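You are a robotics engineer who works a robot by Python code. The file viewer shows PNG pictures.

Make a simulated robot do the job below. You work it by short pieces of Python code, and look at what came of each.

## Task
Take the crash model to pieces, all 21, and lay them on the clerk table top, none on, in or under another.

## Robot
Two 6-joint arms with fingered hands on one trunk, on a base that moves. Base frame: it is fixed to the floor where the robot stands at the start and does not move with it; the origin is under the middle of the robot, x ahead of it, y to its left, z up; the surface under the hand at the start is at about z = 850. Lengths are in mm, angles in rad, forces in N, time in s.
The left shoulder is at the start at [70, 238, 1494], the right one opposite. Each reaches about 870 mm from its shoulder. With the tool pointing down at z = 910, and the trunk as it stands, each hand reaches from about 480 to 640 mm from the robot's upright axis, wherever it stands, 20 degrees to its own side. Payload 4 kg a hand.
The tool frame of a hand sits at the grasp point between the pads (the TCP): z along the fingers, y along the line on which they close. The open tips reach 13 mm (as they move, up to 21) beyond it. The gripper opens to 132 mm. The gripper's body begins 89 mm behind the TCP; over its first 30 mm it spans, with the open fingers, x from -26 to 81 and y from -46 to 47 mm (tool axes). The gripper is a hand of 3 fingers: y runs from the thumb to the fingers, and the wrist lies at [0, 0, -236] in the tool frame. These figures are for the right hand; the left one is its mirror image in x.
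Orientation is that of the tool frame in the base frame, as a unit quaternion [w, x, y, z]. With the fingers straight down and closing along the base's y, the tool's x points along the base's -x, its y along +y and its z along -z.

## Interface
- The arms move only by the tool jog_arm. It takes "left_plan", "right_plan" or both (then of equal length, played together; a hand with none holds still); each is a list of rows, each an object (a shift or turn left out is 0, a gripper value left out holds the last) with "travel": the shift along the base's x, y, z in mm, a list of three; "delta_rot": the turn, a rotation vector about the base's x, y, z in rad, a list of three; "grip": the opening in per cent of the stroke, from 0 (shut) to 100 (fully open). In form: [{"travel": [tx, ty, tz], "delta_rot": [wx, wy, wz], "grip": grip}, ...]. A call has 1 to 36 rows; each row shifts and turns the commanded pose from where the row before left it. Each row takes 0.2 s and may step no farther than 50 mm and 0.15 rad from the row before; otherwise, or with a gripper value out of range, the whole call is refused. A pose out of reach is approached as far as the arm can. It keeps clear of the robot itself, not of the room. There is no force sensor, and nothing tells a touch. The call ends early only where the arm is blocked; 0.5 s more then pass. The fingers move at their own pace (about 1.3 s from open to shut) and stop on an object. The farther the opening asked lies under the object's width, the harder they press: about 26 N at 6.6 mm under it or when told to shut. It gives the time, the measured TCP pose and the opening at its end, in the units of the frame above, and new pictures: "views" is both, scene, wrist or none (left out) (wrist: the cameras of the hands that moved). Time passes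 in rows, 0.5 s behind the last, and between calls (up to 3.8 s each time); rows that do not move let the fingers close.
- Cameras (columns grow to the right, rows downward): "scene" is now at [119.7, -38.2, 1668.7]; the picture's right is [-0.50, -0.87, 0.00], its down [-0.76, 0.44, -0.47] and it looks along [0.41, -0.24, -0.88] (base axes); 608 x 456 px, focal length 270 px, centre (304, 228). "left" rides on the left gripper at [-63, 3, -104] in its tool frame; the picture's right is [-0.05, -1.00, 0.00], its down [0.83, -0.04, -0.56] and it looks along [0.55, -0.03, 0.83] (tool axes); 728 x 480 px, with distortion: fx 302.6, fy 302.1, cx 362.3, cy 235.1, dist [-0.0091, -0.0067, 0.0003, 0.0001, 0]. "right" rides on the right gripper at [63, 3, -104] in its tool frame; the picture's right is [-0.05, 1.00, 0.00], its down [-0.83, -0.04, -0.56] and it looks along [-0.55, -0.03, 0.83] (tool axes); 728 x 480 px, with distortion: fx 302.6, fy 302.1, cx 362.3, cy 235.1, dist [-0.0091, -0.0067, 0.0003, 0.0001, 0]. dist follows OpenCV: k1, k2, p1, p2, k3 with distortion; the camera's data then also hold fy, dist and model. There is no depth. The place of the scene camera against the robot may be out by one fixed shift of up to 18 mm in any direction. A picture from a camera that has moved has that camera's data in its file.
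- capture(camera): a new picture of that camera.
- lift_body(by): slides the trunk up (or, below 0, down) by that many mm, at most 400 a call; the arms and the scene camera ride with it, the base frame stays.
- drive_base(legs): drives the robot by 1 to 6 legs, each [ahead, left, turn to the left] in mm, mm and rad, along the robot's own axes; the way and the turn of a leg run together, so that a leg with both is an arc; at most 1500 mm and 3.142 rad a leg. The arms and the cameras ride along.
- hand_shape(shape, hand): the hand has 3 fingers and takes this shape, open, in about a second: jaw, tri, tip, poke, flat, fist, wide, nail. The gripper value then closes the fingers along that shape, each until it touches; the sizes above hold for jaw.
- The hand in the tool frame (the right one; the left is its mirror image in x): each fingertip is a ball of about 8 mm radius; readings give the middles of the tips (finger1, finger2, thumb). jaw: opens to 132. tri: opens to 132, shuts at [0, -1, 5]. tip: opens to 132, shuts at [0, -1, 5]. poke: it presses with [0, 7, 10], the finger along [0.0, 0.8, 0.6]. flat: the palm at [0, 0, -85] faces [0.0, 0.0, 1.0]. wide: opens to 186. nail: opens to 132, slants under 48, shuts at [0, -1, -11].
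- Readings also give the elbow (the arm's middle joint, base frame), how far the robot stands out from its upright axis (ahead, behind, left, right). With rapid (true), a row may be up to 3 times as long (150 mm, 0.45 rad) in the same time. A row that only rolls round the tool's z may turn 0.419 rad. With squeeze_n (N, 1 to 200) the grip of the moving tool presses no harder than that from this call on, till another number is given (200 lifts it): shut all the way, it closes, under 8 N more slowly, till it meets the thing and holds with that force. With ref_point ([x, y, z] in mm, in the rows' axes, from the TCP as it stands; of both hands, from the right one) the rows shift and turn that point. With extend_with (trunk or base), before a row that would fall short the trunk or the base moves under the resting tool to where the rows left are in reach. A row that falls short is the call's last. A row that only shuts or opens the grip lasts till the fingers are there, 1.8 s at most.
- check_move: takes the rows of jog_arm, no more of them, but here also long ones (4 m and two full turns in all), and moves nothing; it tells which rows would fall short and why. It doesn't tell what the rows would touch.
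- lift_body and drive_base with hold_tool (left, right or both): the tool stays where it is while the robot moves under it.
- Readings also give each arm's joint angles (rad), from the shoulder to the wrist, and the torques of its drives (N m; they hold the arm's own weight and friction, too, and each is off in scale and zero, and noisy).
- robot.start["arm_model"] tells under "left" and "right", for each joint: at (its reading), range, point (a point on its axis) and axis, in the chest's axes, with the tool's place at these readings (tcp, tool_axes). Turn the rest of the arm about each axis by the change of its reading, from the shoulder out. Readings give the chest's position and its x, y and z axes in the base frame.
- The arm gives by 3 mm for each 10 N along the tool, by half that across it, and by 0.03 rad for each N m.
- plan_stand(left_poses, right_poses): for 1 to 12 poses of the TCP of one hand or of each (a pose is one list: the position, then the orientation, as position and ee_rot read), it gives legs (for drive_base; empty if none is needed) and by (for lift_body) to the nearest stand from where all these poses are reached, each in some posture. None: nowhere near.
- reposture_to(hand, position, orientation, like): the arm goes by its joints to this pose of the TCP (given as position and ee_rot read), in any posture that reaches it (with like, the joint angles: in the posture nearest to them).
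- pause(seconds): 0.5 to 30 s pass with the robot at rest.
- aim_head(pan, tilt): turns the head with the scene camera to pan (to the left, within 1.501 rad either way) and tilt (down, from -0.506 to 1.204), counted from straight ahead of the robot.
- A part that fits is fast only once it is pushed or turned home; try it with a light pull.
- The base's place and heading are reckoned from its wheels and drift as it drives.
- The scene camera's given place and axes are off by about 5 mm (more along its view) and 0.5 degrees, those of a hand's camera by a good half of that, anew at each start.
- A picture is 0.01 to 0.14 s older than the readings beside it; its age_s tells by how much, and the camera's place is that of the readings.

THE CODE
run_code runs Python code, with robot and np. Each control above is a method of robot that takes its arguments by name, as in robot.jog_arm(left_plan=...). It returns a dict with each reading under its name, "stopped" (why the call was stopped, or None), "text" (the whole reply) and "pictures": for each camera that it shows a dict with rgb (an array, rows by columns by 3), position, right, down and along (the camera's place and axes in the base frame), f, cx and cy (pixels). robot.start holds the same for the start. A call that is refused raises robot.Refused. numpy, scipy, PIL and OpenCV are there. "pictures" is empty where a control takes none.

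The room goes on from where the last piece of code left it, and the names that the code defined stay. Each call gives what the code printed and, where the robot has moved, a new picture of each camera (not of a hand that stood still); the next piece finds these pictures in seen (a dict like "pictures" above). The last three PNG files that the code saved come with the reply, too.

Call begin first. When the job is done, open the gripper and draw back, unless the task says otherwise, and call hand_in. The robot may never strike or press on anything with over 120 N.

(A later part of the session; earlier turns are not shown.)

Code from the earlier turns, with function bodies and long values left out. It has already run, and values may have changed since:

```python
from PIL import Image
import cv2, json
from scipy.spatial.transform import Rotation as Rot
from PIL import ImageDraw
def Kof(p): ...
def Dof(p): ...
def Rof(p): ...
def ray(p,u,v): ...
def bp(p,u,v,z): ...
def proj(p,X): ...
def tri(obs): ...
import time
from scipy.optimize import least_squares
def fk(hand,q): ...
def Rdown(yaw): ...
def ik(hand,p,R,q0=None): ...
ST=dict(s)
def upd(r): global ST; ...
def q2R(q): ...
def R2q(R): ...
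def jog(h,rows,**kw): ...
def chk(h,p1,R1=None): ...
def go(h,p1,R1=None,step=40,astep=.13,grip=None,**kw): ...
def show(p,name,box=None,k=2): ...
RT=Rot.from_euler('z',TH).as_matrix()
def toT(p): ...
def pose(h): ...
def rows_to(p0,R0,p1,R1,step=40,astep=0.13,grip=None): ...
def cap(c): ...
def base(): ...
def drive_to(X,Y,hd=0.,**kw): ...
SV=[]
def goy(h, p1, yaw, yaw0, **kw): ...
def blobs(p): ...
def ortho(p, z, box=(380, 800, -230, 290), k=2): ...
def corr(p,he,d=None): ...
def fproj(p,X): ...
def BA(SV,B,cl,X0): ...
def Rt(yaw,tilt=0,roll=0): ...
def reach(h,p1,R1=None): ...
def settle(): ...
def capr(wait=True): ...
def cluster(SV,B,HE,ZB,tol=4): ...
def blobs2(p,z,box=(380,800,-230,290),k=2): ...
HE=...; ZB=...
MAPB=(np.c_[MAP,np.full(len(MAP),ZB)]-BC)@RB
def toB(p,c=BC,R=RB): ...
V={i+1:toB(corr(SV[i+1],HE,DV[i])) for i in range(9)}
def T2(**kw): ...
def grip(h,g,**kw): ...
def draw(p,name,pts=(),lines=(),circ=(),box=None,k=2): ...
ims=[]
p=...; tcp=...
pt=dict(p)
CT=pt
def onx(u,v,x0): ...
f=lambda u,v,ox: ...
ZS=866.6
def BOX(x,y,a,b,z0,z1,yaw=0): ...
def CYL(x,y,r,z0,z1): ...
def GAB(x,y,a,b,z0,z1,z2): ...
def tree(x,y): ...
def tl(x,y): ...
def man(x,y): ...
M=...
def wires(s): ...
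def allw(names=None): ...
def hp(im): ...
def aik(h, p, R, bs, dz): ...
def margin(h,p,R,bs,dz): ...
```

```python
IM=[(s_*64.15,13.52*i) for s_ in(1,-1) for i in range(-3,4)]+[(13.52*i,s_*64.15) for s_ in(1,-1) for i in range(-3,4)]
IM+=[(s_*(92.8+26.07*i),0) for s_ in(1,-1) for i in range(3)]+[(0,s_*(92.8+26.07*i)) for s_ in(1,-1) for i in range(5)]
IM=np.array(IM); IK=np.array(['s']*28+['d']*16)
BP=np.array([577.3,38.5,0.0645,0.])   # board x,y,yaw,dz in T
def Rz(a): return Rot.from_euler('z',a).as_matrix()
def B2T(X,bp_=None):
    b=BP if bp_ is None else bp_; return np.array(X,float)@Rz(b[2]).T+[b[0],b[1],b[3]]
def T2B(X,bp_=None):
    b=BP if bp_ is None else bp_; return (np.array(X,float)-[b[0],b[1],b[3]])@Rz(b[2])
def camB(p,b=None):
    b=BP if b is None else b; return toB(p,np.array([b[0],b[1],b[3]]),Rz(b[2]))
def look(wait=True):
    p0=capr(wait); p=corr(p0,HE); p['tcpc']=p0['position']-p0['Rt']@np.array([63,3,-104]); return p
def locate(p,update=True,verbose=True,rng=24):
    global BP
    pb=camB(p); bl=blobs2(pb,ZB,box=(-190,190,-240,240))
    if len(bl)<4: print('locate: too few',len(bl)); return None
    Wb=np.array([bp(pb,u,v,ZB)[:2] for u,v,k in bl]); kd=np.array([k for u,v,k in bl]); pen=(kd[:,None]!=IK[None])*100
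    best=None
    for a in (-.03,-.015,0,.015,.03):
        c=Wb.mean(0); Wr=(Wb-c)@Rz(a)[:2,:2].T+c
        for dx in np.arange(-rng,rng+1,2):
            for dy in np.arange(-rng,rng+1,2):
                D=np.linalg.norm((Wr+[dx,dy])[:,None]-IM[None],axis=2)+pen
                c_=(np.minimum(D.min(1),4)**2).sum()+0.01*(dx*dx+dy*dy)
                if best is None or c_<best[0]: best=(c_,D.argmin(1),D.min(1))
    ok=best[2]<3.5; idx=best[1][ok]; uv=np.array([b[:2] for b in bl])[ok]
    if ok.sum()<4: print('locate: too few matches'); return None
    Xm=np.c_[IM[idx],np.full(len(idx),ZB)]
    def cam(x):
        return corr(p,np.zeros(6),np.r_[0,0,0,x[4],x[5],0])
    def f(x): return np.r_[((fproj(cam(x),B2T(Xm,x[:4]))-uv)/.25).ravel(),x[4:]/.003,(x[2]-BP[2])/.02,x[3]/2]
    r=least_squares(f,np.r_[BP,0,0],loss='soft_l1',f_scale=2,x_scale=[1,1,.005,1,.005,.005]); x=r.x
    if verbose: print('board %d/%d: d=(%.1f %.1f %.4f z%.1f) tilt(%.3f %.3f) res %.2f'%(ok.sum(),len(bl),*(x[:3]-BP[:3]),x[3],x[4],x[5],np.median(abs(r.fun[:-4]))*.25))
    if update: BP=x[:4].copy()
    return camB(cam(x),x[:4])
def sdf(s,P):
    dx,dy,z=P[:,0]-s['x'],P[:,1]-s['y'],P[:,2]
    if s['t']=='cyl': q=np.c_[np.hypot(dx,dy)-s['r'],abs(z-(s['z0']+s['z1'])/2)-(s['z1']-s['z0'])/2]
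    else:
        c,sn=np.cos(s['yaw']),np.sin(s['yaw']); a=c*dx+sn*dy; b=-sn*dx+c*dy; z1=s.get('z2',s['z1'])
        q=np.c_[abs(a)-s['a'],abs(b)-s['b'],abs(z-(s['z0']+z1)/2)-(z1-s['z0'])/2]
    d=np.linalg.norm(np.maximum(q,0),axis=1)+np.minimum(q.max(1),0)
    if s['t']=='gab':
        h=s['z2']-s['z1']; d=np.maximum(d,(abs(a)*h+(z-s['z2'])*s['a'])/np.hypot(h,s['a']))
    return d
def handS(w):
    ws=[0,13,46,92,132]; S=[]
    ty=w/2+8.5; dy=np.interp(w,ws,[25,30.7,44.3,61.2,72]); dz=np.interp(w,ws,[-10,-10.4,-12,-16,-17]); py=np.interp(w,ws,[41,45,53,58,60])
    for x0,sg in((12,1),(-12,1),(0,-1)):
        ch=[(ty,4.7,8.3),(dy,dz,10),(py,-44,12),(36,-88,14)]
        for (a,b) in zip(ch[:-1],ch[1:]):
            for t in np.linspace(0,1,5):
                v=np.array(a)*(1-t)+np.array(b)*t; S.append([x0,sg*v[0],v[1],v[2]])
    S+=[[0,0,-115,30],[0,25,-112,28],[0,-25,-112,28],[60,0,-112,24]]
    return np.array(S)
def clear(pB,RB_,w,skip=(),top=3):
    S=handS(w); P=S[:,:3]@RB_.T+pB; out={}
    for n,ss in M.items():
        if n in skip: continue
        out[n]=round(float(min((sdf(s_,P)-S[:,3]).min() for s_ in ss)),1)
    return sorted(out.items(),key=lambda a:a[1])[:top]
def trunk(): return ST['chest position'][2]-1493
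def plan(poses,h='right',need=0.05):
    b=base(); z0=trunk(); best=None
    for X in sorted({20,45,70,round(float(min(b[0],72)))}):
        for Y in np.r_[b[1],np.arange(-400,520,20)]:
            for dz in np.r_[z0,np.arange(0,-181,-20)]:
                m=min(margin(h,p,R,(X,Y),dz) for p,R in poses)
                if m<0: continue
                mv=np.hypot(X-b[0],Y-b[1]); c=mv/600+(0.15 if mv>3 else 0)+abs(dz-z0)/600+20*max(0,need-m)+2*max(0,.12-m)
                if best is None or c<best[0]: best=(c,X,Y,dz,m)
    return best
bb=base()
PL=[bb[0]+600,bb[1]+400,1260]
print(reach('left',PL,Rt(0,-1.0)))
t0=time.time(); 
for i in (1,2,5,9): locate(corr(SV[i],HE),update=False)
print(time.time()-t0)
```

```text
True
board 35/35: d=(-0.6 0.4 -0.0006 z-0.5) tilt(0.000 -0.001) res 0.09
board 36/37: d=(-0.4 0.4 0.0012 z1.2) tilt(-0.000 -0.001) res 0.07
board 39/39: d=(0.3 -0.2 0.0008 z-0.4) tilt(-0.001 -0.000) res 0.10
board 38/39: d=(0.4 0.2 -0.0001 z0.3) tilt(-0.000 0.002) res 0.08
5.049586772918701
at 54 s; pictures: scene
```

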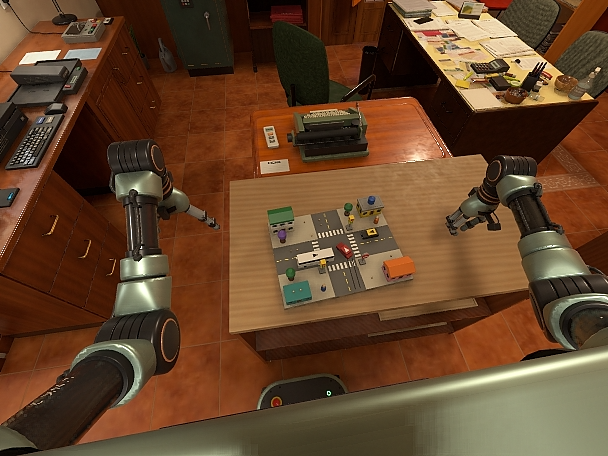

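```python
go('left',PL,Rt(0,-1.0))
go('right',[560,-200,1030],Rt(0))
upd(robot.hand_shape(shape='jaw',hand='right'))
def stand(poses,h='right',need=0.05):
    c,X,Y,dz,m=plan(poses,h,need); b=base(); print('stand',X,round(Y),round(dz),'margin',round(m,2))
    d=dz-trunk()
    if d>3: upd(robot.lift_body(by=float(min(d,-trunk()))))
    if np.hypot(X-b[0],Y-b[1])>3: drive_to(X,Y)
    if d<-3:
        assert pose('right')[0][2]+d>985,'raise the hand first'
        upd(robot.lift_body(by=float(d)))
for yaw in(0,-np.pi/2,-np.pi,np.pi/2): print(yaw,clear([68,-68,925.5],Rt(yaw),44,skip=['tl1']))
G=B2T([68,-68,925.5])
print(plan([(G,Rt(0)),(G+[0,0,85],Rt(0))]))
print(plan([(G,Rt(0)),(G+[0,0,85],Rt(0)),([640,-270,905],Rt(0)),([640,-270,1000],Rt(0))]))
```

```text
go err [ 3.2 -1.4 -1.2] 0.004
0 [('flat', 27.9), ('yellow', 37.2), ('tree1', 42.2)]
-1.5707963267948966 [('tree1', 7.6), ('flat', 32.5), ('yellow', 38.8)]
-3.141592653589793 [('flat', 18.7), ('yellow', 29.4), ('tree1', 31.0)]
1.5707963267948966 [('tree1', 10.3), ('taxi', 38.5), ('flat', 44.4)]
(np.float64(0.10186815662318485), 33, np.float64(224.79072614581708), np.float64(-60.0), np.float64(0.1214401815393169))
(np.float64(0.3761681465170084), 70, np.float64(160.0), np.float64(-60.0), np.float64(0.12202734825951311))
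at 59 s; pictures: scene, right, left
```

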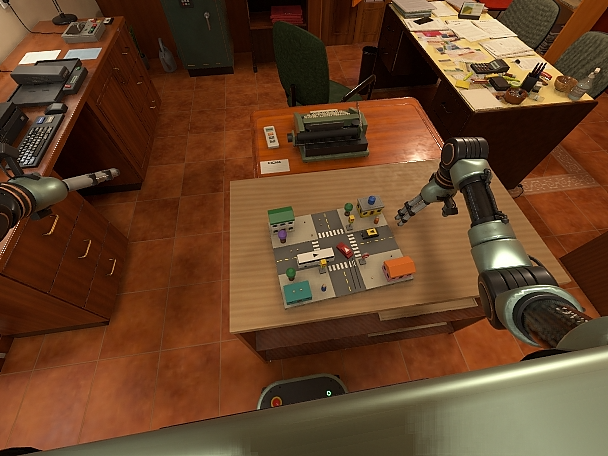

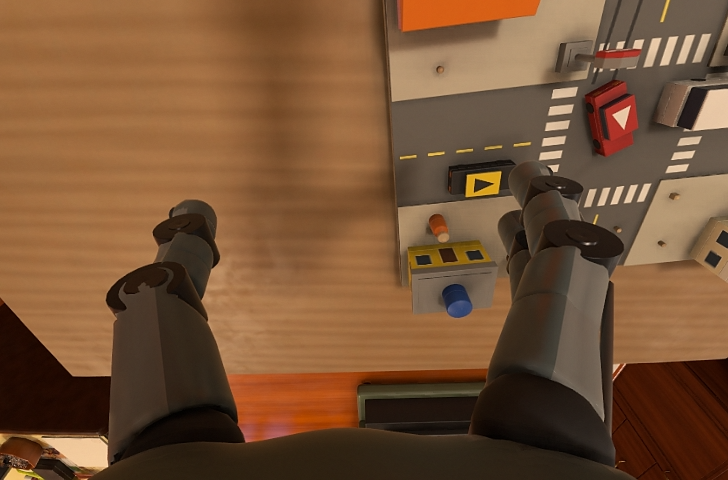

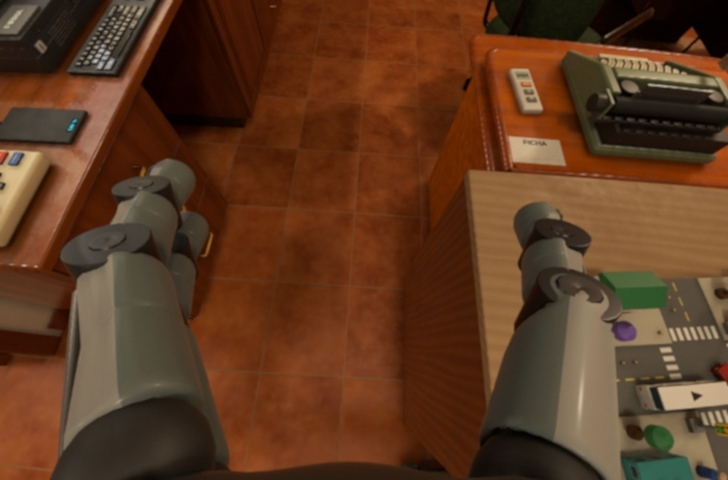

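```python
def curyaw(h='right'):
    R=pose(h)[1]; a=np.arctan2(-R[0,1],R[1,1])   # tool y = (-sin,cos)
    q=ST[h+'_joint angles']; ap=-(q[6]+1.57) if h=='right' else 0
    return a+2*np.pi*np.round((ap-a)/(2*np.pi))
def mv(P,yaw=None,step=40,**kw):
    y0=curyaw(); yaw=y0 if yaw is None else yaw
    n=int(max(1,np.ceil(abs(yaw-y0)/2.5))); p0,R0=pose('right'); rows=[]; pa,Ra=p0,R0
    for i in range(1,n+1):
        pb=p0+(np.array(P,float)-p0)*i/n; Rb=Rt(y0+(yaw-y0)*i/n)
        rows+=rows_to(pa,Ra,pb,Rb,step,.14); pa,Ra=pb,Rb
    if 'grip' in kw: rows[0]['grip']=float(kw.pop('grip'))
    t=robot.check_move(right_plan=rows[:36])['text']
    if 'every row is in reach' not in t: raise RuntimeError(t.split('\n')[0])
    r=jog('right',rows,**kw)
    if r.get('stopped'): raise RuntimeError('stopped')
    e=np.array(P)-pose('right')[0]
    if np.linalg.norm(e)>4.5: print('mv err',e)
    return r
def rel(d,step=40,rot=None,**kw):
    d=np.array(d,float); w=np.zeros(3) if rot is None else np.array(rot,float)
    n=int(max(1,np.ceil(np.linalg.norm(d)/step-1e-6),np.ceil(np.linalg.norm(w)/.13)))
    rows=[dict(travel=[float(a) for a in RT@d/n],delta_rot=[float(a) for a in RT@w/n]) for i in range(n)]
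    if 'grip' in kw: rows[0]['grip']=float(kw.pop('grip'))
    r=jog('right',rows,**kw)
    if r.get('stopped'): raise RuntimeError('stopped')
    return r
def stand(poses,h='right',need=0.05,zc=1030):
    c,X,Y,dz,m=plan(poses,h,need); b=base(); d=dz-trunk()
    if np.hypot(X-b[0],Y-b[1])<=3 and abs(d)<=3: return
    print('stand',X,round(Y),round(dz),'margin',round(m,2))
    p=pose('right')[0]; assert p[2]>zc-45,'raise the hand first'
    mv([b[0]+560,b[1]-330,zc])
    if abs(d)>3: upd(robot.lift_body(by=float(min(d,-trunk()) if d>0 else d),hold_tool='right'))
    if np.hypot(X-b[0],Y-b[1])>3: drive_to(X,Y)
    print('trunk',round(trunk()),'tcp',pose('right')[0])
yaw=-np.pi+BP[2]
stand([(G,Rt(0)),(G+[0,0,85],Rt(0)),([640,-270,905],Rt(0)),([640,-270,1000],Rt(0))])
mv(G+[0,0,95],yaw,grip=33)
p=look(); pb=locate(p); print('tcp B',T2B(p['tcpc']),T2B(p['tcp']))
draw(pb,'a.png',lines=allw(['tl1','tree1','taxi']));
```

```text
stand 70 160 -60 margin 0.12
base [ 68.4 159.9] -0.003
trunk -57 tcp [ 630. -174. 1028.]
mv err [ 1.2 -3.9 -2.3]
board 31/33: d=(-0.1 1.0 0.0017 z0.8) tilt(0.001 0.001) res 0.09
tcp B [  64.6  -65.4 1022.2] [  66.9  -65.2 1021.9]
at 70 s; pictures: scene, right, left, a.png
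```

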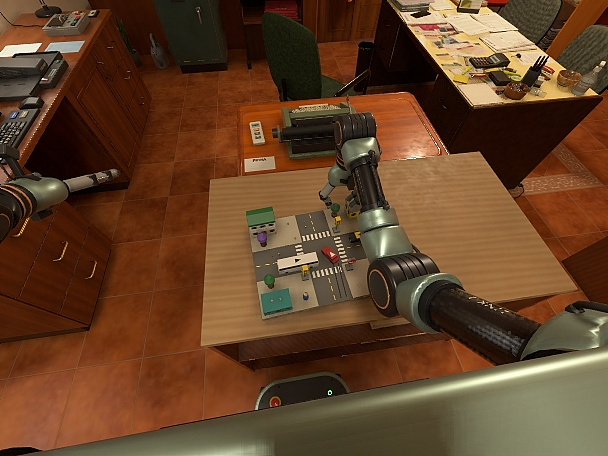

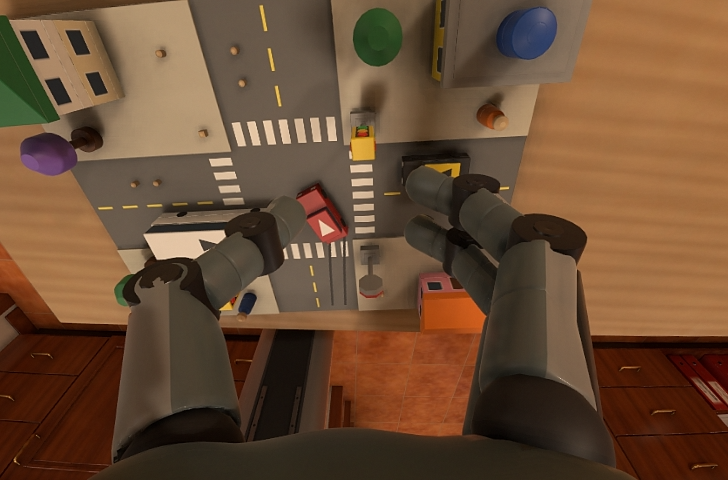

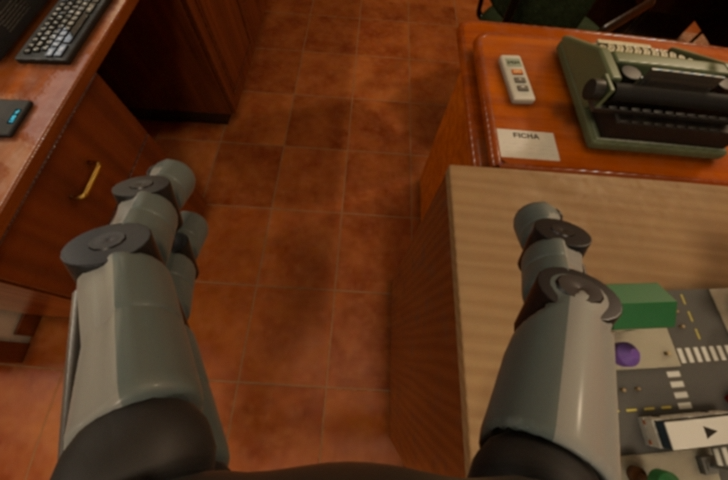

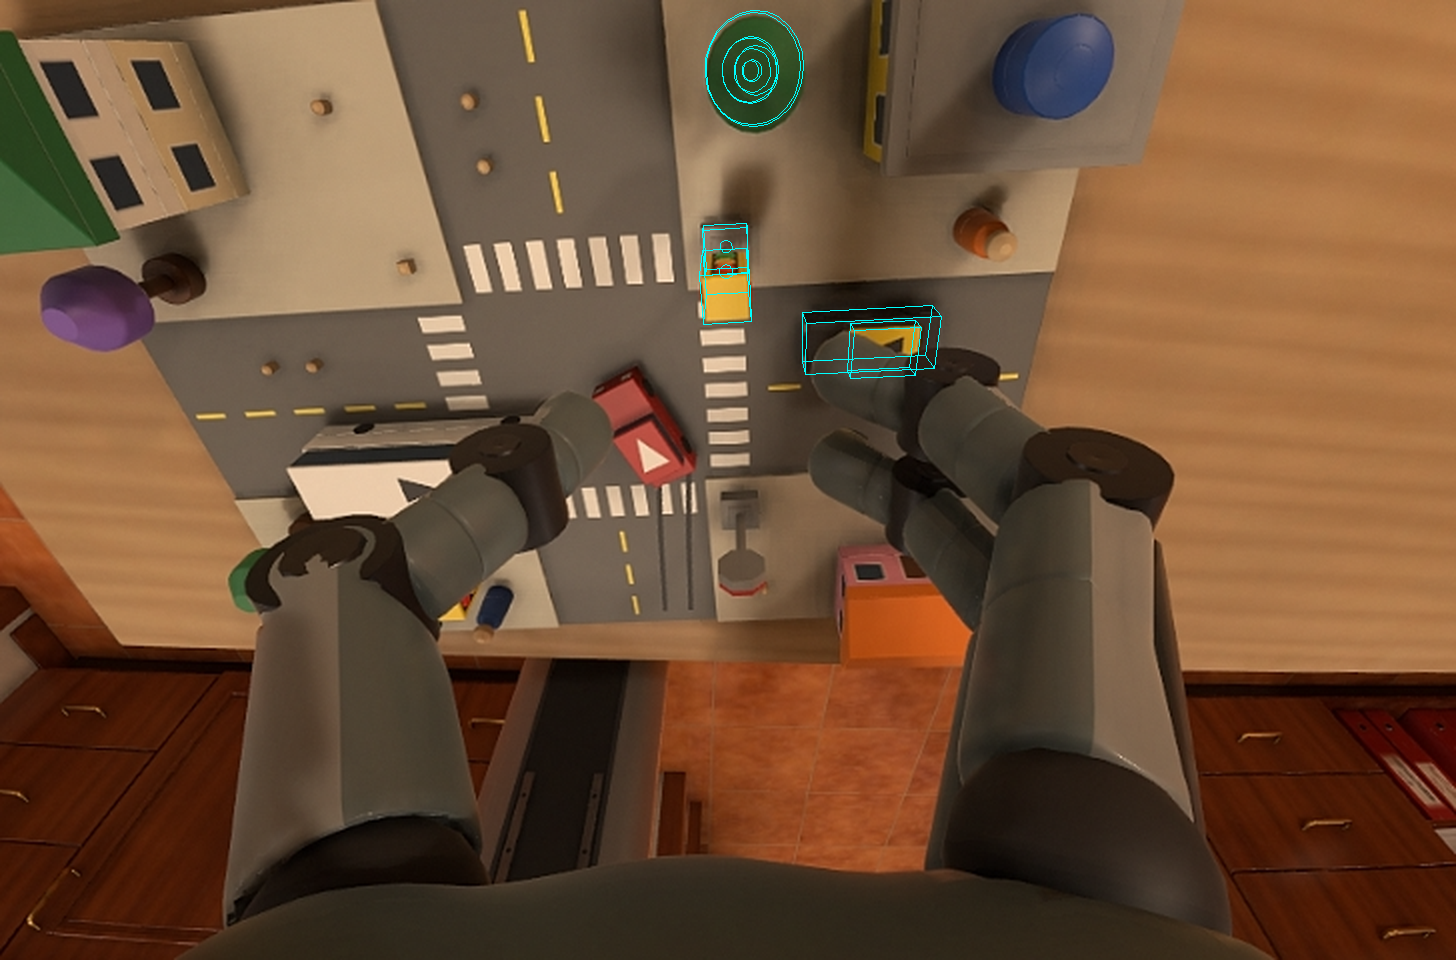

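```python
Rn=Rot.from_matrix([Rof(q)@q['Rt'] for q in SV]).mean().as_matrix()   # rows: cam axes in tool
print([round(np.linalg.norm(Rot.from_matrix(Rof(q)@q['Rt']@Rn.T).as_rotvec()),4) for q in SV]); print(np.mean([q['Rt'].T@(q['position']-q['tcp']) for q in SV[4:]],0))
CT=dict(SV[1]); CT['position']=np.array([63,3,-104.]); CT['right'],CT['down'],CT['along']=Rn; CT=corr(CT,HE)
def toolB(pb):
    R=Rof(pb).T@Rof(CT); return pb['position']-R@CT['position'],R
def servo(GB,yawB,step=25,verbose=True,pb=None,fixrot=True):
    # one look and one corrective move to the pose GB (board frame)
    if pb is None: pb=locate(look(),verbose=verbose)
    t,R=toolB(pb); w=Rot.from_matrix(Rt(yawB)@R.T).as_rotvec()
    rel(Rz(BP[2])@(np.array(GB)-t),step,rot=Rz(BP[2])@w if fixrot else None)
def where(GB,yawB,verbose=True):
    p=look(); pb=locate(p,verbose=verbose)
    if pb is None: pb=camB(p)
    t,R=toolB(pb); w=Rot.from_matrix(Rt(yawB)@R.T).as_rotvec()
    print('  off',t-np.array(GB),'rot(mrad)',w*1000,'open',ST['right_opening'])
    return pb
GB=np.array([68,-68,925.5])
servo(GB+[0,0,35],-np.pi,pb=pb); pb=where(GB+[0,0,35],-np.pi)
servo(GB,-np.pi,step=12,pb=pb); pb=where(GB,-np.pi)
draw(pb,'a.png',lines=allw(['tl1']));
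```

```text
[np.float64(0.0027), np.float64(0.0006), np.float64(0.0014), np.float64(0.0042), np.float64(0.0036), np.float64(0.0012), np.float64(0.0039), np.float64(0.0016), np.float64(0.0048), np.float64(0.0021)]
[  62.8    3.9 -103.8]
board 30/30: d=(0.1 -1.8 -0.0030 z-0.6) tilt(-0.001 -0.002) res 0.11
  off [ 0.1 -0.8 -0.5] rot(mrad) [ 5.  -4.7 -5.4] open 43.4
board 27/29: d=(0.6 0.1 0.0030 z0.1) tilt(0.001 -0.000) res 0.10
  off [0.  0.6 0.7] rot(mrad) [-1.9  3.6  3.8] open 43.4
at 73 s; pictures: scene, right, a.png
```

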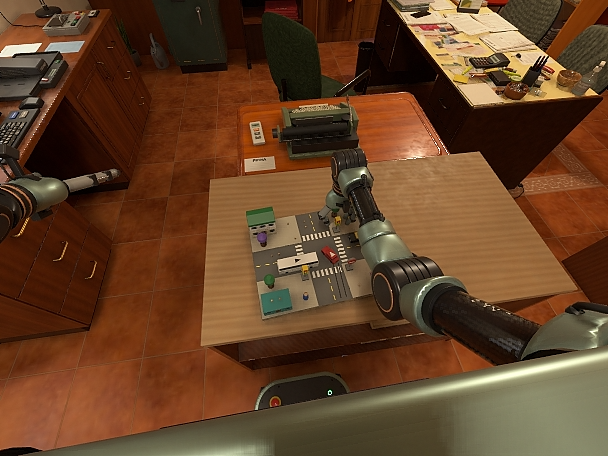

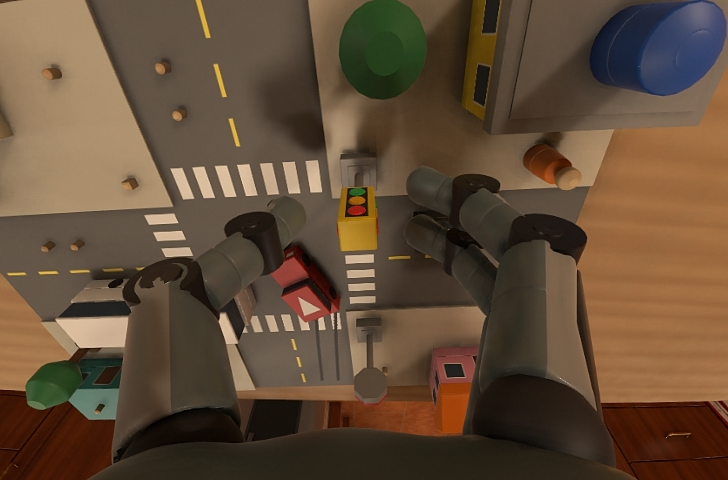

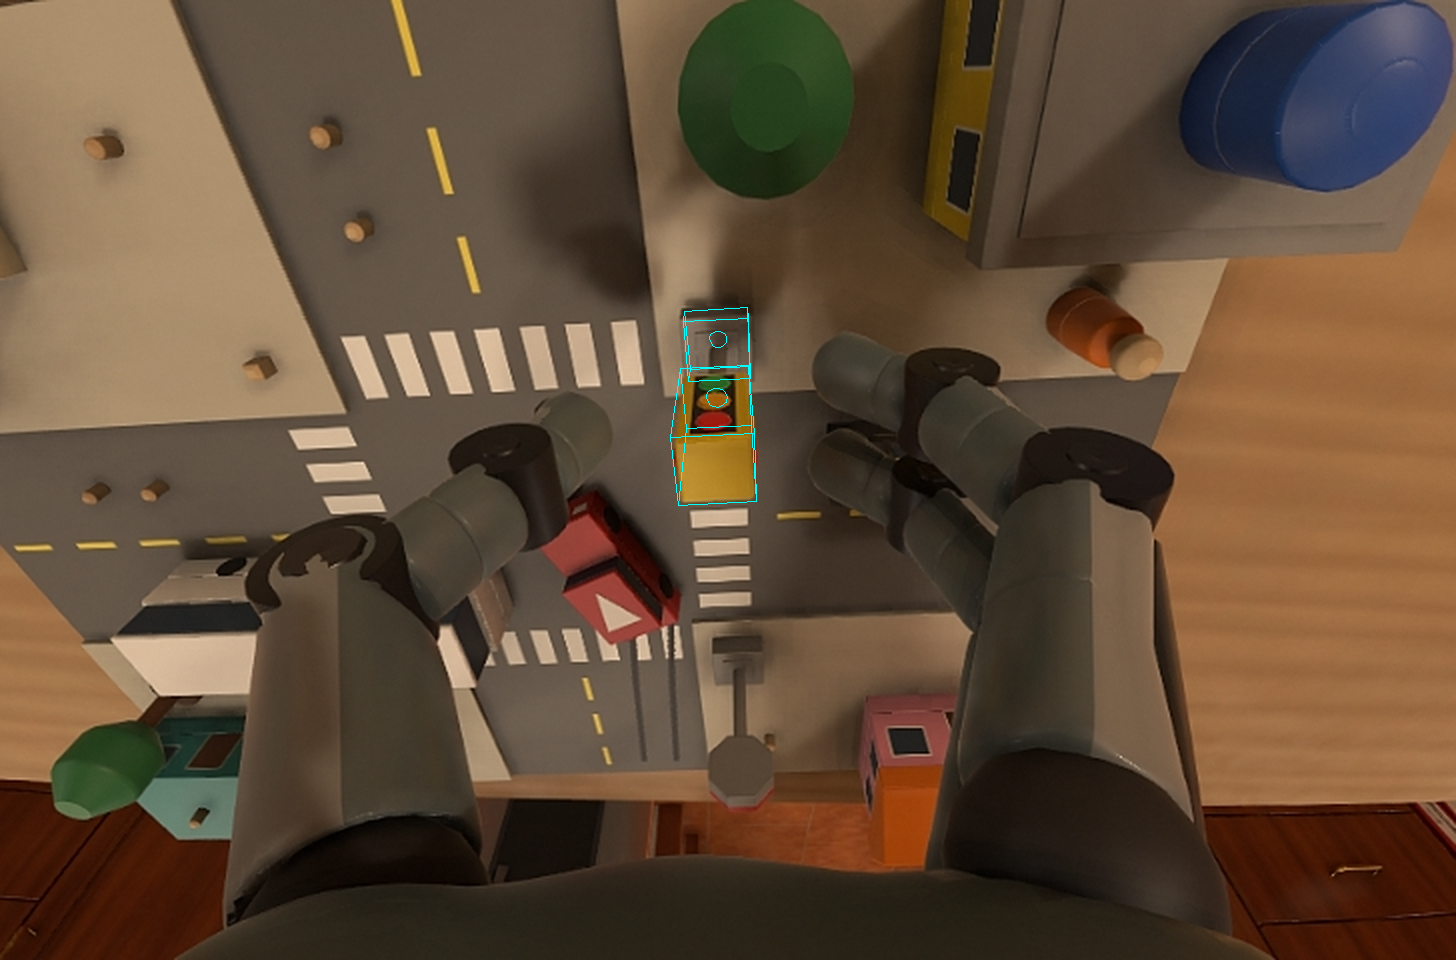

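```python
def st(): print('   tips',ST['right_fingertips'],'tq',ST['right_joint torques'])
st()
grip('right',0,squeeze_n=15); pb=where(GB,-np.pi); st(); a=draw(pb,None,lines=allw(['tl1']),box=(240,100,500,300),k=3)
rel([0,0,4],step=2); pb=where(GB,-np.pi); st(); b=draw(pb,None,lines=allw(['tl1']),box=(240,100,500,300),k=3)
Image.fromarray(np.hstack([a,b])).save('a.png')
```

```text
tips [[12.2, 29.1, 5.2], [-11.9, 28.5, 4.4], [-0.5, -31.5, 4.8]] tq [14.13, -1.44, 0.01, 6.27, -0.04, -0.02, -0.03]
board 28/29: d=(-0.1 -0.1 -0.0006 z0.3) tilt(0.000 0.001) res 0.11
  off [0.1 0.6 0.3] rot(mrad) [-1.1  2.1  3.1] open 10.3
   tips [[12.1, 11.8, 4.6], [-12.5, 14.7, 5.6], [0.2, -11.2, 3.4]] tq [14.82, -2.05, 0.02, 6.21, -0.03, 0.02, -0.05]
board 26/29: d=(-0.6 1.5 -0.0017 z-0.2) tilt(-0.000 -0.000) res 0.09
  off [-0.1  0.9  3. ] rot(mrad) [-1.8  2.9  2.7] open 8.7
   tips [[11.8, 9.1, 2.8], [-12.5, 14.7, 5.6], [0.8, -9.9, 2.9]] tq [16.28, -1.46, -0.1, 7.2, -0.09, 0.01, -0.04]
at 77 s; pictures: scene, right, a.png
```

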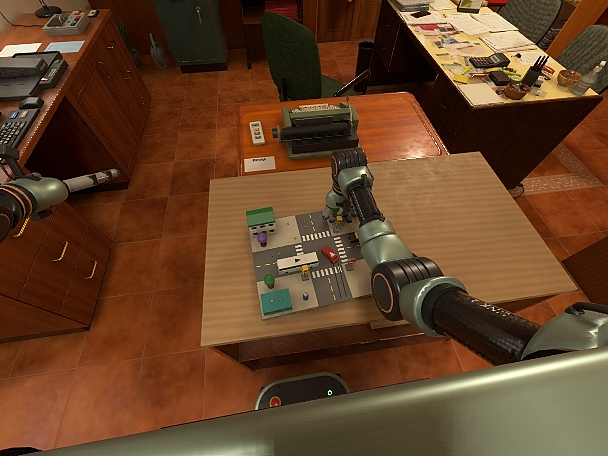

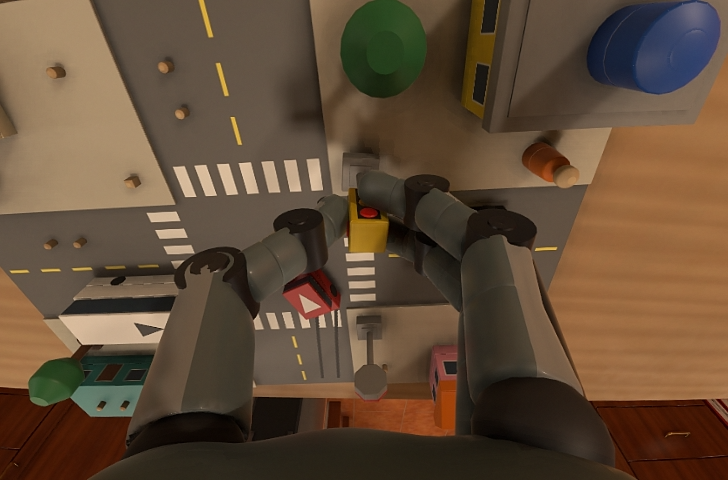

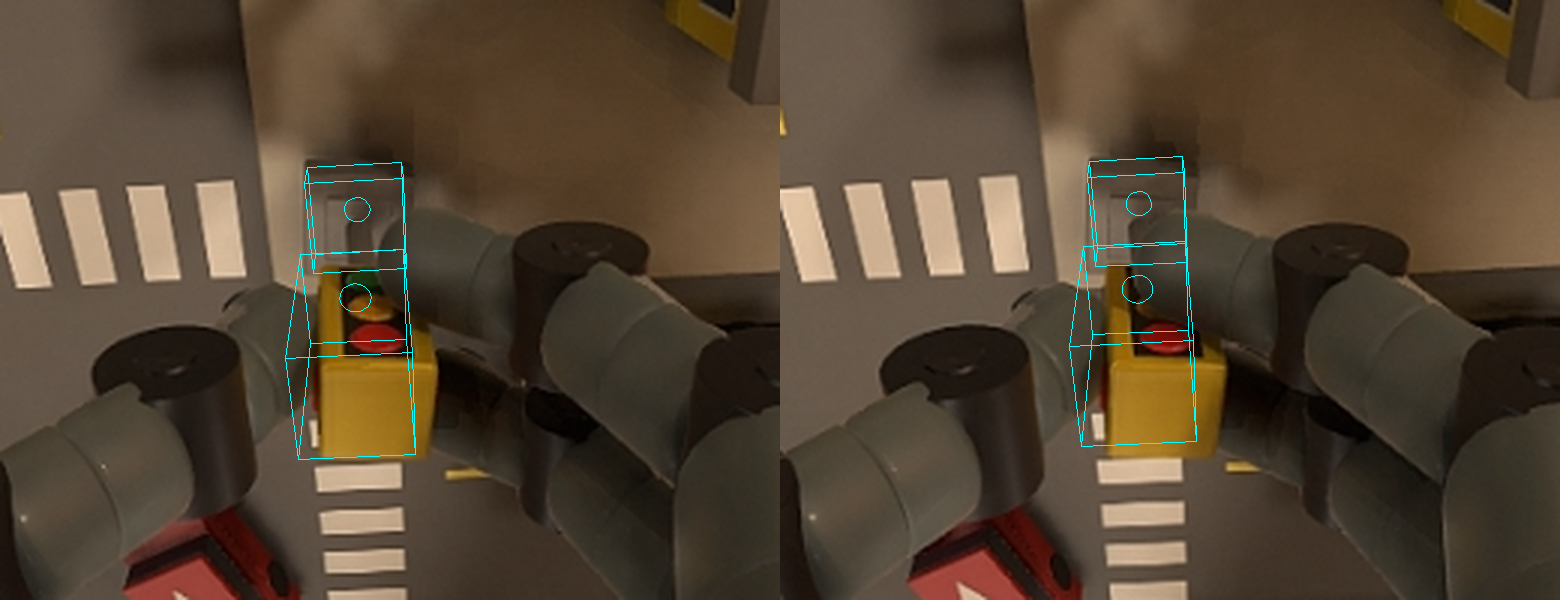

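```python
rel([0,0,6],step=2); pb=where(GB,-np.pi); st(); a=draw(pb,None,box=(240,100,500,300),k=3)
rel([0,0,12],step=3); pb=where(GB,-np.pi); st(); b=draw(pb,None,box=(240,100,500,300),k=3)
Image.fromarray(np.hstack([a,b])).save('a.png')
```

```text
board 25/28: d=(-0.1 0.8 0.0010 z0.3) tilt(-0.000 0.001) res 0.12
  off [0.2 1.1 9.7] rot(mrad) [-1.7  2.8  3.5] open 8.3
   tips [[12.8, 8.9, 4.1], [-12.5, 14.7, 5.6], [-0.7, -9.0, 3.0]] tq [14.61, -1.44, 0.05, 5.84, -0.03, 0.01, -0.04]
board 25/26: d=(0.4 -1.2 -0.0001 z-0.6) tilt(-0.000 -0.000) res 0.10
  off [-0.5  0.3 22.7] rot(mrad) [-1.4  4.8  3.2] open 8.4
   tips [[12.8, 8.9, 4.1], [-12.5, 14.7, 5.6], [-0.7, -9.0, 3.0]] tq [14.62, -1.67, 0.17, 6.04, -0.05, -0.04, -0.03]
at 80 s; pictures: scene, right, a.png
```

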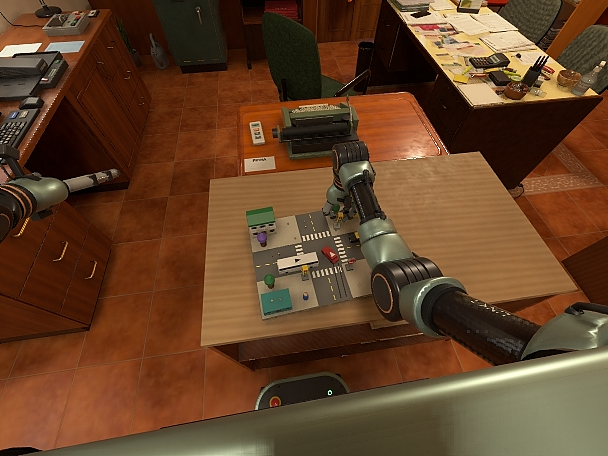

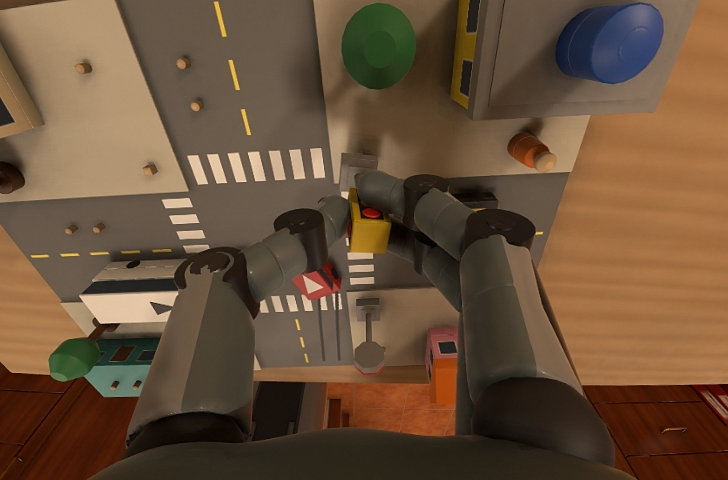

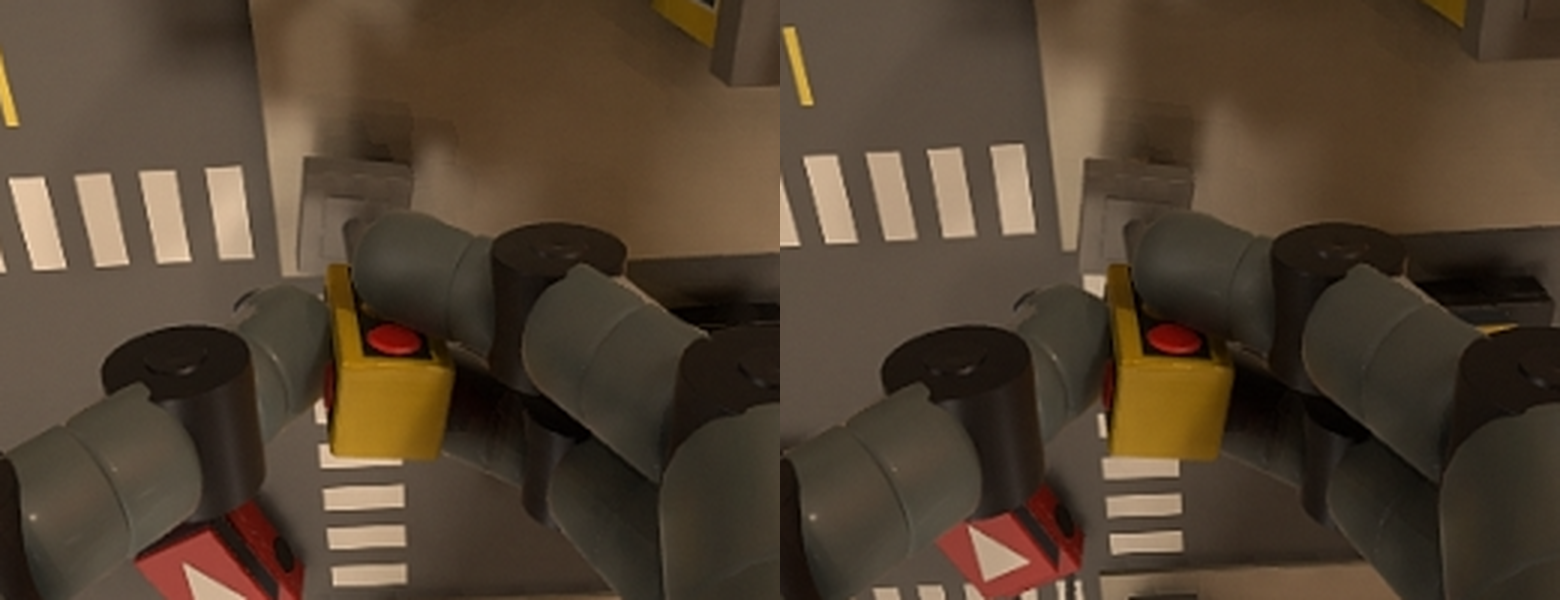

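```python
def inhand(X,uv,t0,R0):
    # X: model points (board frame, as it stood); t0,R0: tool pose at the grasp. gives shift and turn (tool frame) about the TCP
    Xt=(np.array(X,float)-t0)@R0
    def f(x): return np.r_[((fproj(CT,Xt@Rot.from_rotvec(x[3:]).as_matrix().T+x[:3])-uv)/.5).ravel(),x[:3]/3,x[3:]/.15]
    r=least_squares(f,np.zeros(6)); return r.x,np.abs(r.fun[:-6]).max()*.5
X=np.array([[8,8,937],[8,-8,937],[-8,-8,937],[-8,8,937],[9.5,9.5,ZS],[9.5,-9.5,ZS],[8,8,905]])+[68,-68,0]
uv=(np.array([(1113,362),(1232,368),(1215,461),(1110,457),(1084,158),(1192,162),(1108,265)])-[780,0])/3+[240,100]-.5
xh,e=inhand(X,uv,GB,Rt(-np.pi))
with np.printoptions(precision=3): print(xh,e)
rel([0,0,70],step=15)
mv([640,-270,1010],step=25)
p=look(); pb=locate(p); show(p,'a.png')
```

```text
[-4.769  4.323  6.111  0.071  0.045  0.122] 2.795176846442928
board 21/21: d=(0.3 0.5 0.0008 z-1.1) tilt(-0.000 -0.001) res 0.11
at 85 s; pictures: scene, right, a.png
```

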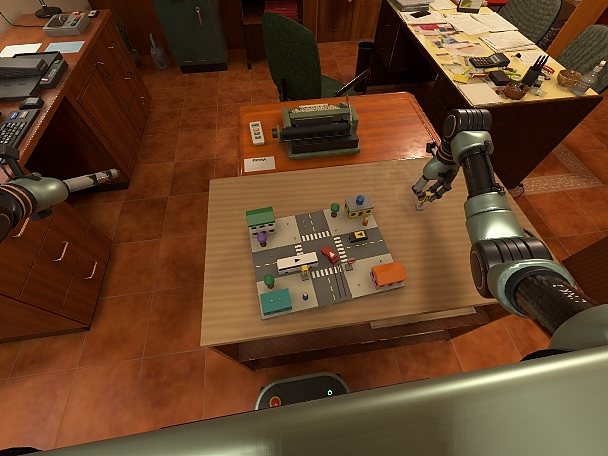

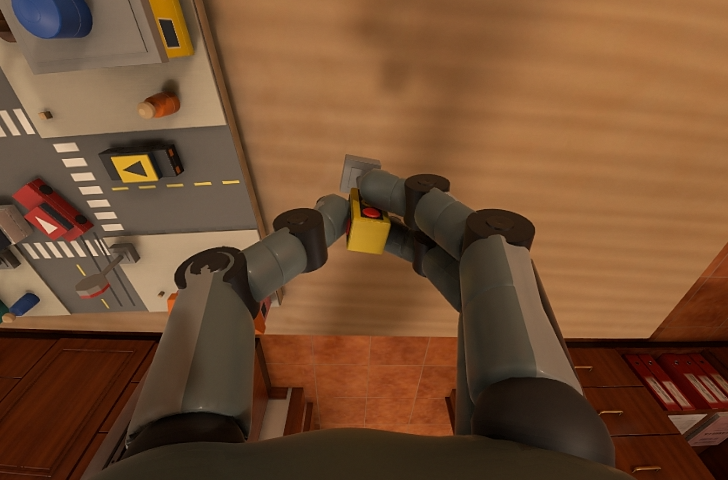

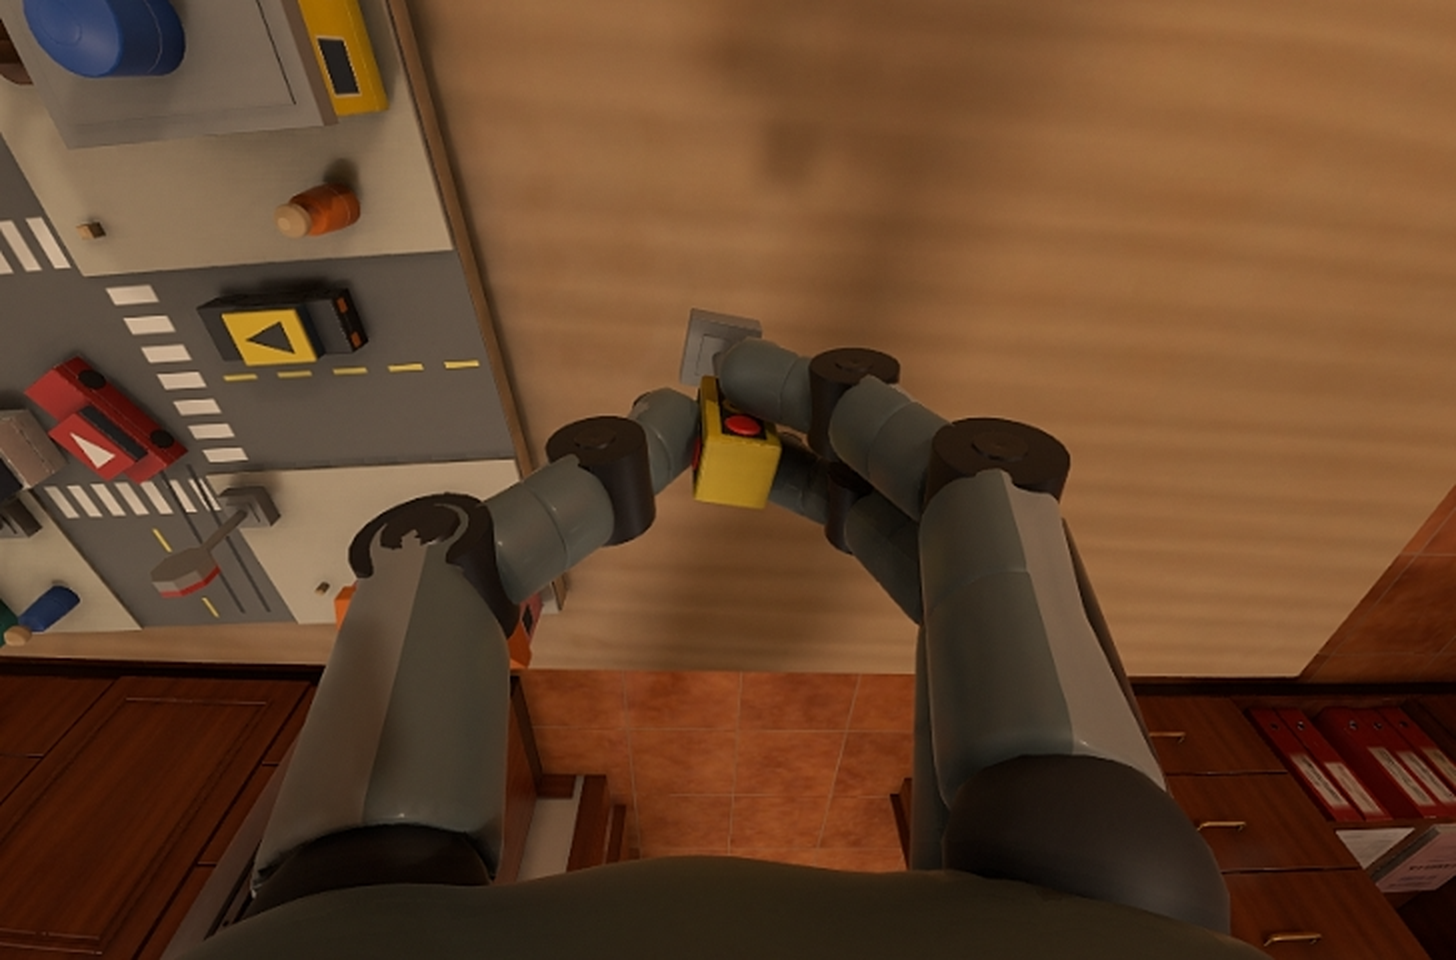

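```python
def vplane(pb,axis,c,rng,zr=(835,945),k=5):
    a=np.arange(rng[0],rng[1],1/k); z=np.arange(zr[1],zr[0],-1/k); A,Z=np.meshgrid(a,z)
    P=np.stack([A,np.full_like(A,c),Z] if axis=='y' else [np.full_like(A,c),A,Z],-1).reshape(-1,3)
    uv=fproj(pb,P).reshape(A.shape+(2,)).astype(np.float32)
    im=Image.fromarray(cv2.remap(pb['rgb'],uv[...,0],uv[...,1],cv2.INTER_CUBIC)); d=ImageDraw.Draw(im)
    for zz in range(int(np.ceil(zr[0]/5)*5),zr[1],5):
        v=(zr[1]-zz)*k; d.line([0,v,14 if zz%10==0 else 7,v],fill=(0,255,255))
        if zz%10==0:d.text((16,v-5),str(zz),fill=(0,255,255))
    for aa in range(int(np.ceil(rng[0]/10)*10),rng[1],10):
        u=(aa-rng[0])*k; d.line([u,0,u,8],fill=(0,255,255)); d.text((u-8,10),str(aa),fill=(0,255,255))
    return im
for uv in[(455,251),(512,458),(385,5)]: print(bp(pb,uv[0]/2-.25,uv[1]/2-.25,ZS))
vplane(pb,'y',-210,(-60,140),(835,885),6).save('a.png')
show(p,'b.png',(170,0,300,240),5)
```

```text
[  49.6 -210.   866.6]
[ -50.3 -208.6  866.6]
[ 130.8 -209.9  866.6]
at 85 s; pictures: a.png, b.png
```

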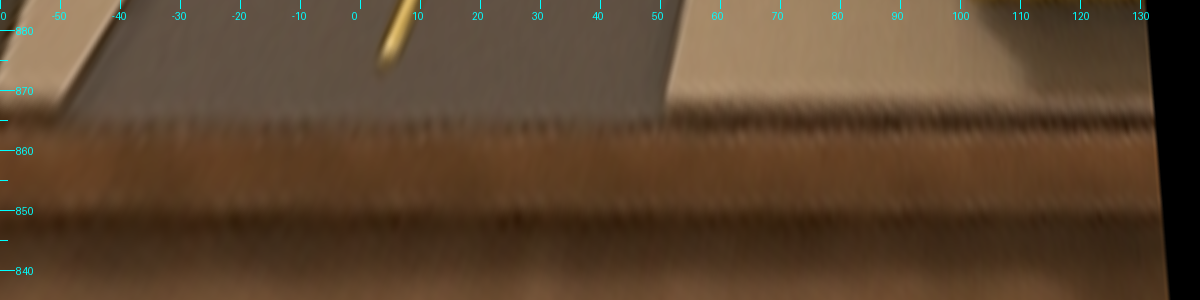

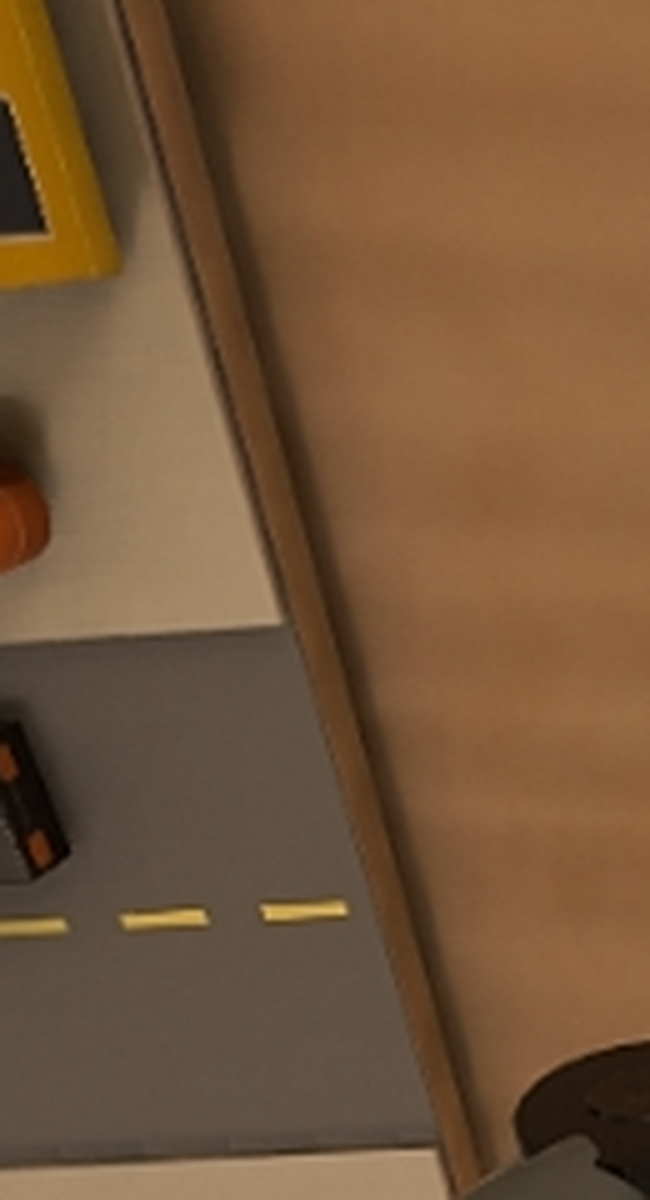

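```python
ZT=850.3
R0=pose('right')[1]
rel([10,0,-80],step=20,rot=R0@np.array([-0.07,-0.02,0]))
p=look(); pb=locate(p); t,R=toolB(pb); print(t,p['tcpc'])
a=draw(pb,None,box=(240,100,500,300),k=3)
rel([0,0,909.3-t[2]],step=3)
p=look(); pb=locate(p) or camB(p); t,R=toolB(pb); print(t,p['tcpc']); st()
b=draw(pb,None,box=(240,100,500,300),k=3)
Image.fromarray(np.hstack([a,b])).save('a.png')
```

```text
board 6/8: d=(1.0 0.4 -0.0021 z-0.6) tilt(-0.000 -0.000) res 0.05
[  51.1 -316.4  931.2] [ 649.8 -273.   930.6]
board 5/5: d=(-1.9 3.0 0.0008 z-3.5) tilt(-0.002 -0.006) res 0.22
[  51.9 -318.4  914.4] [ 648.6 -271.6  911.2]
   tips [[11.2, 10.5, 4.8], [-12.5, 14.7, 5.6], [0.0, -9.8, 4.2]] tq [15.64, 5.17, 0.11, 5.57, -0.1, -0.01, -0.05]
at 90 s; pictures: scene, right, a.png
```

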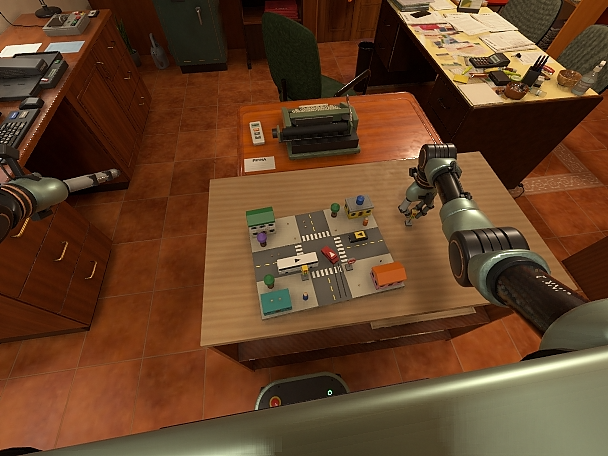

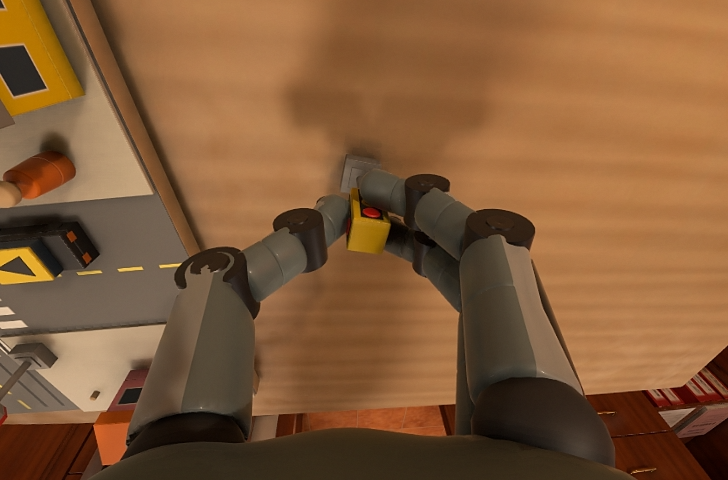

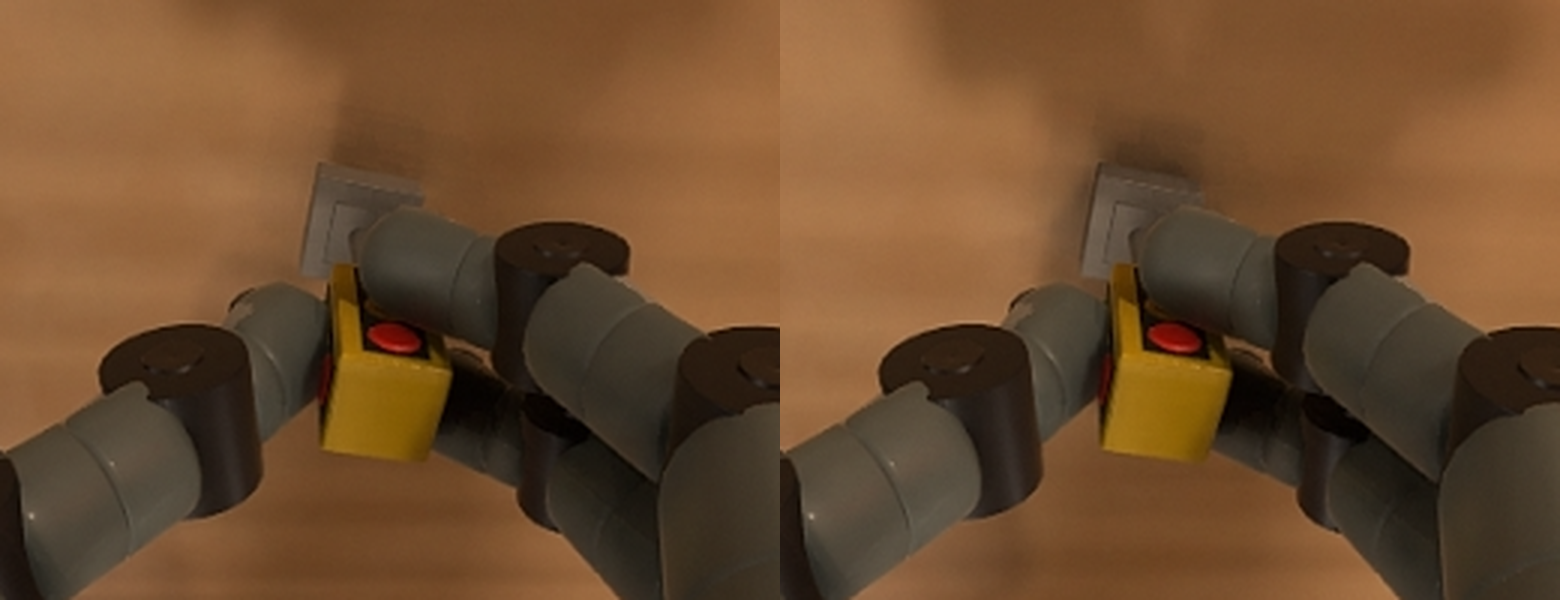

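```python
BP[3]=0; BP[:2]-=[-1.9,3.0]
_locate=locate
def locate(p,update=True,verbose=True,rng=24,nmin=9):
    global BP
    old=BP.copy(); pb=_locate(p,True,verbose,rng)
    if pb is None: return None
    bl=blobs2(pb,ZB,box=(-190,190,-240,240))
    if len(bl)<nmin: BP=old; return None
    if not update: BP=old
    return pb
rel([0,0,-2.5],step=1.3)
p=look(); print(p['tcpc'],p['tcp']); st()
c=draw(p,None,box=(240,100,500,300),k=3)
Image.fromarray(np.hstack([b,c])).save('a.png')
```

```text
[ 648.5 -272.4  907.7] [ 650.4 -271.4  907.9]
   tips [[11.2, 10.5, 4.8], [-12.5, 14.7, 5.6], [0.0, -9.8, 4.2]] tq [15.05, 5.19, -0.07, 5.9, -0.1, -0.04, -0.03]
at 91 s; pictures: scene, a.png
```

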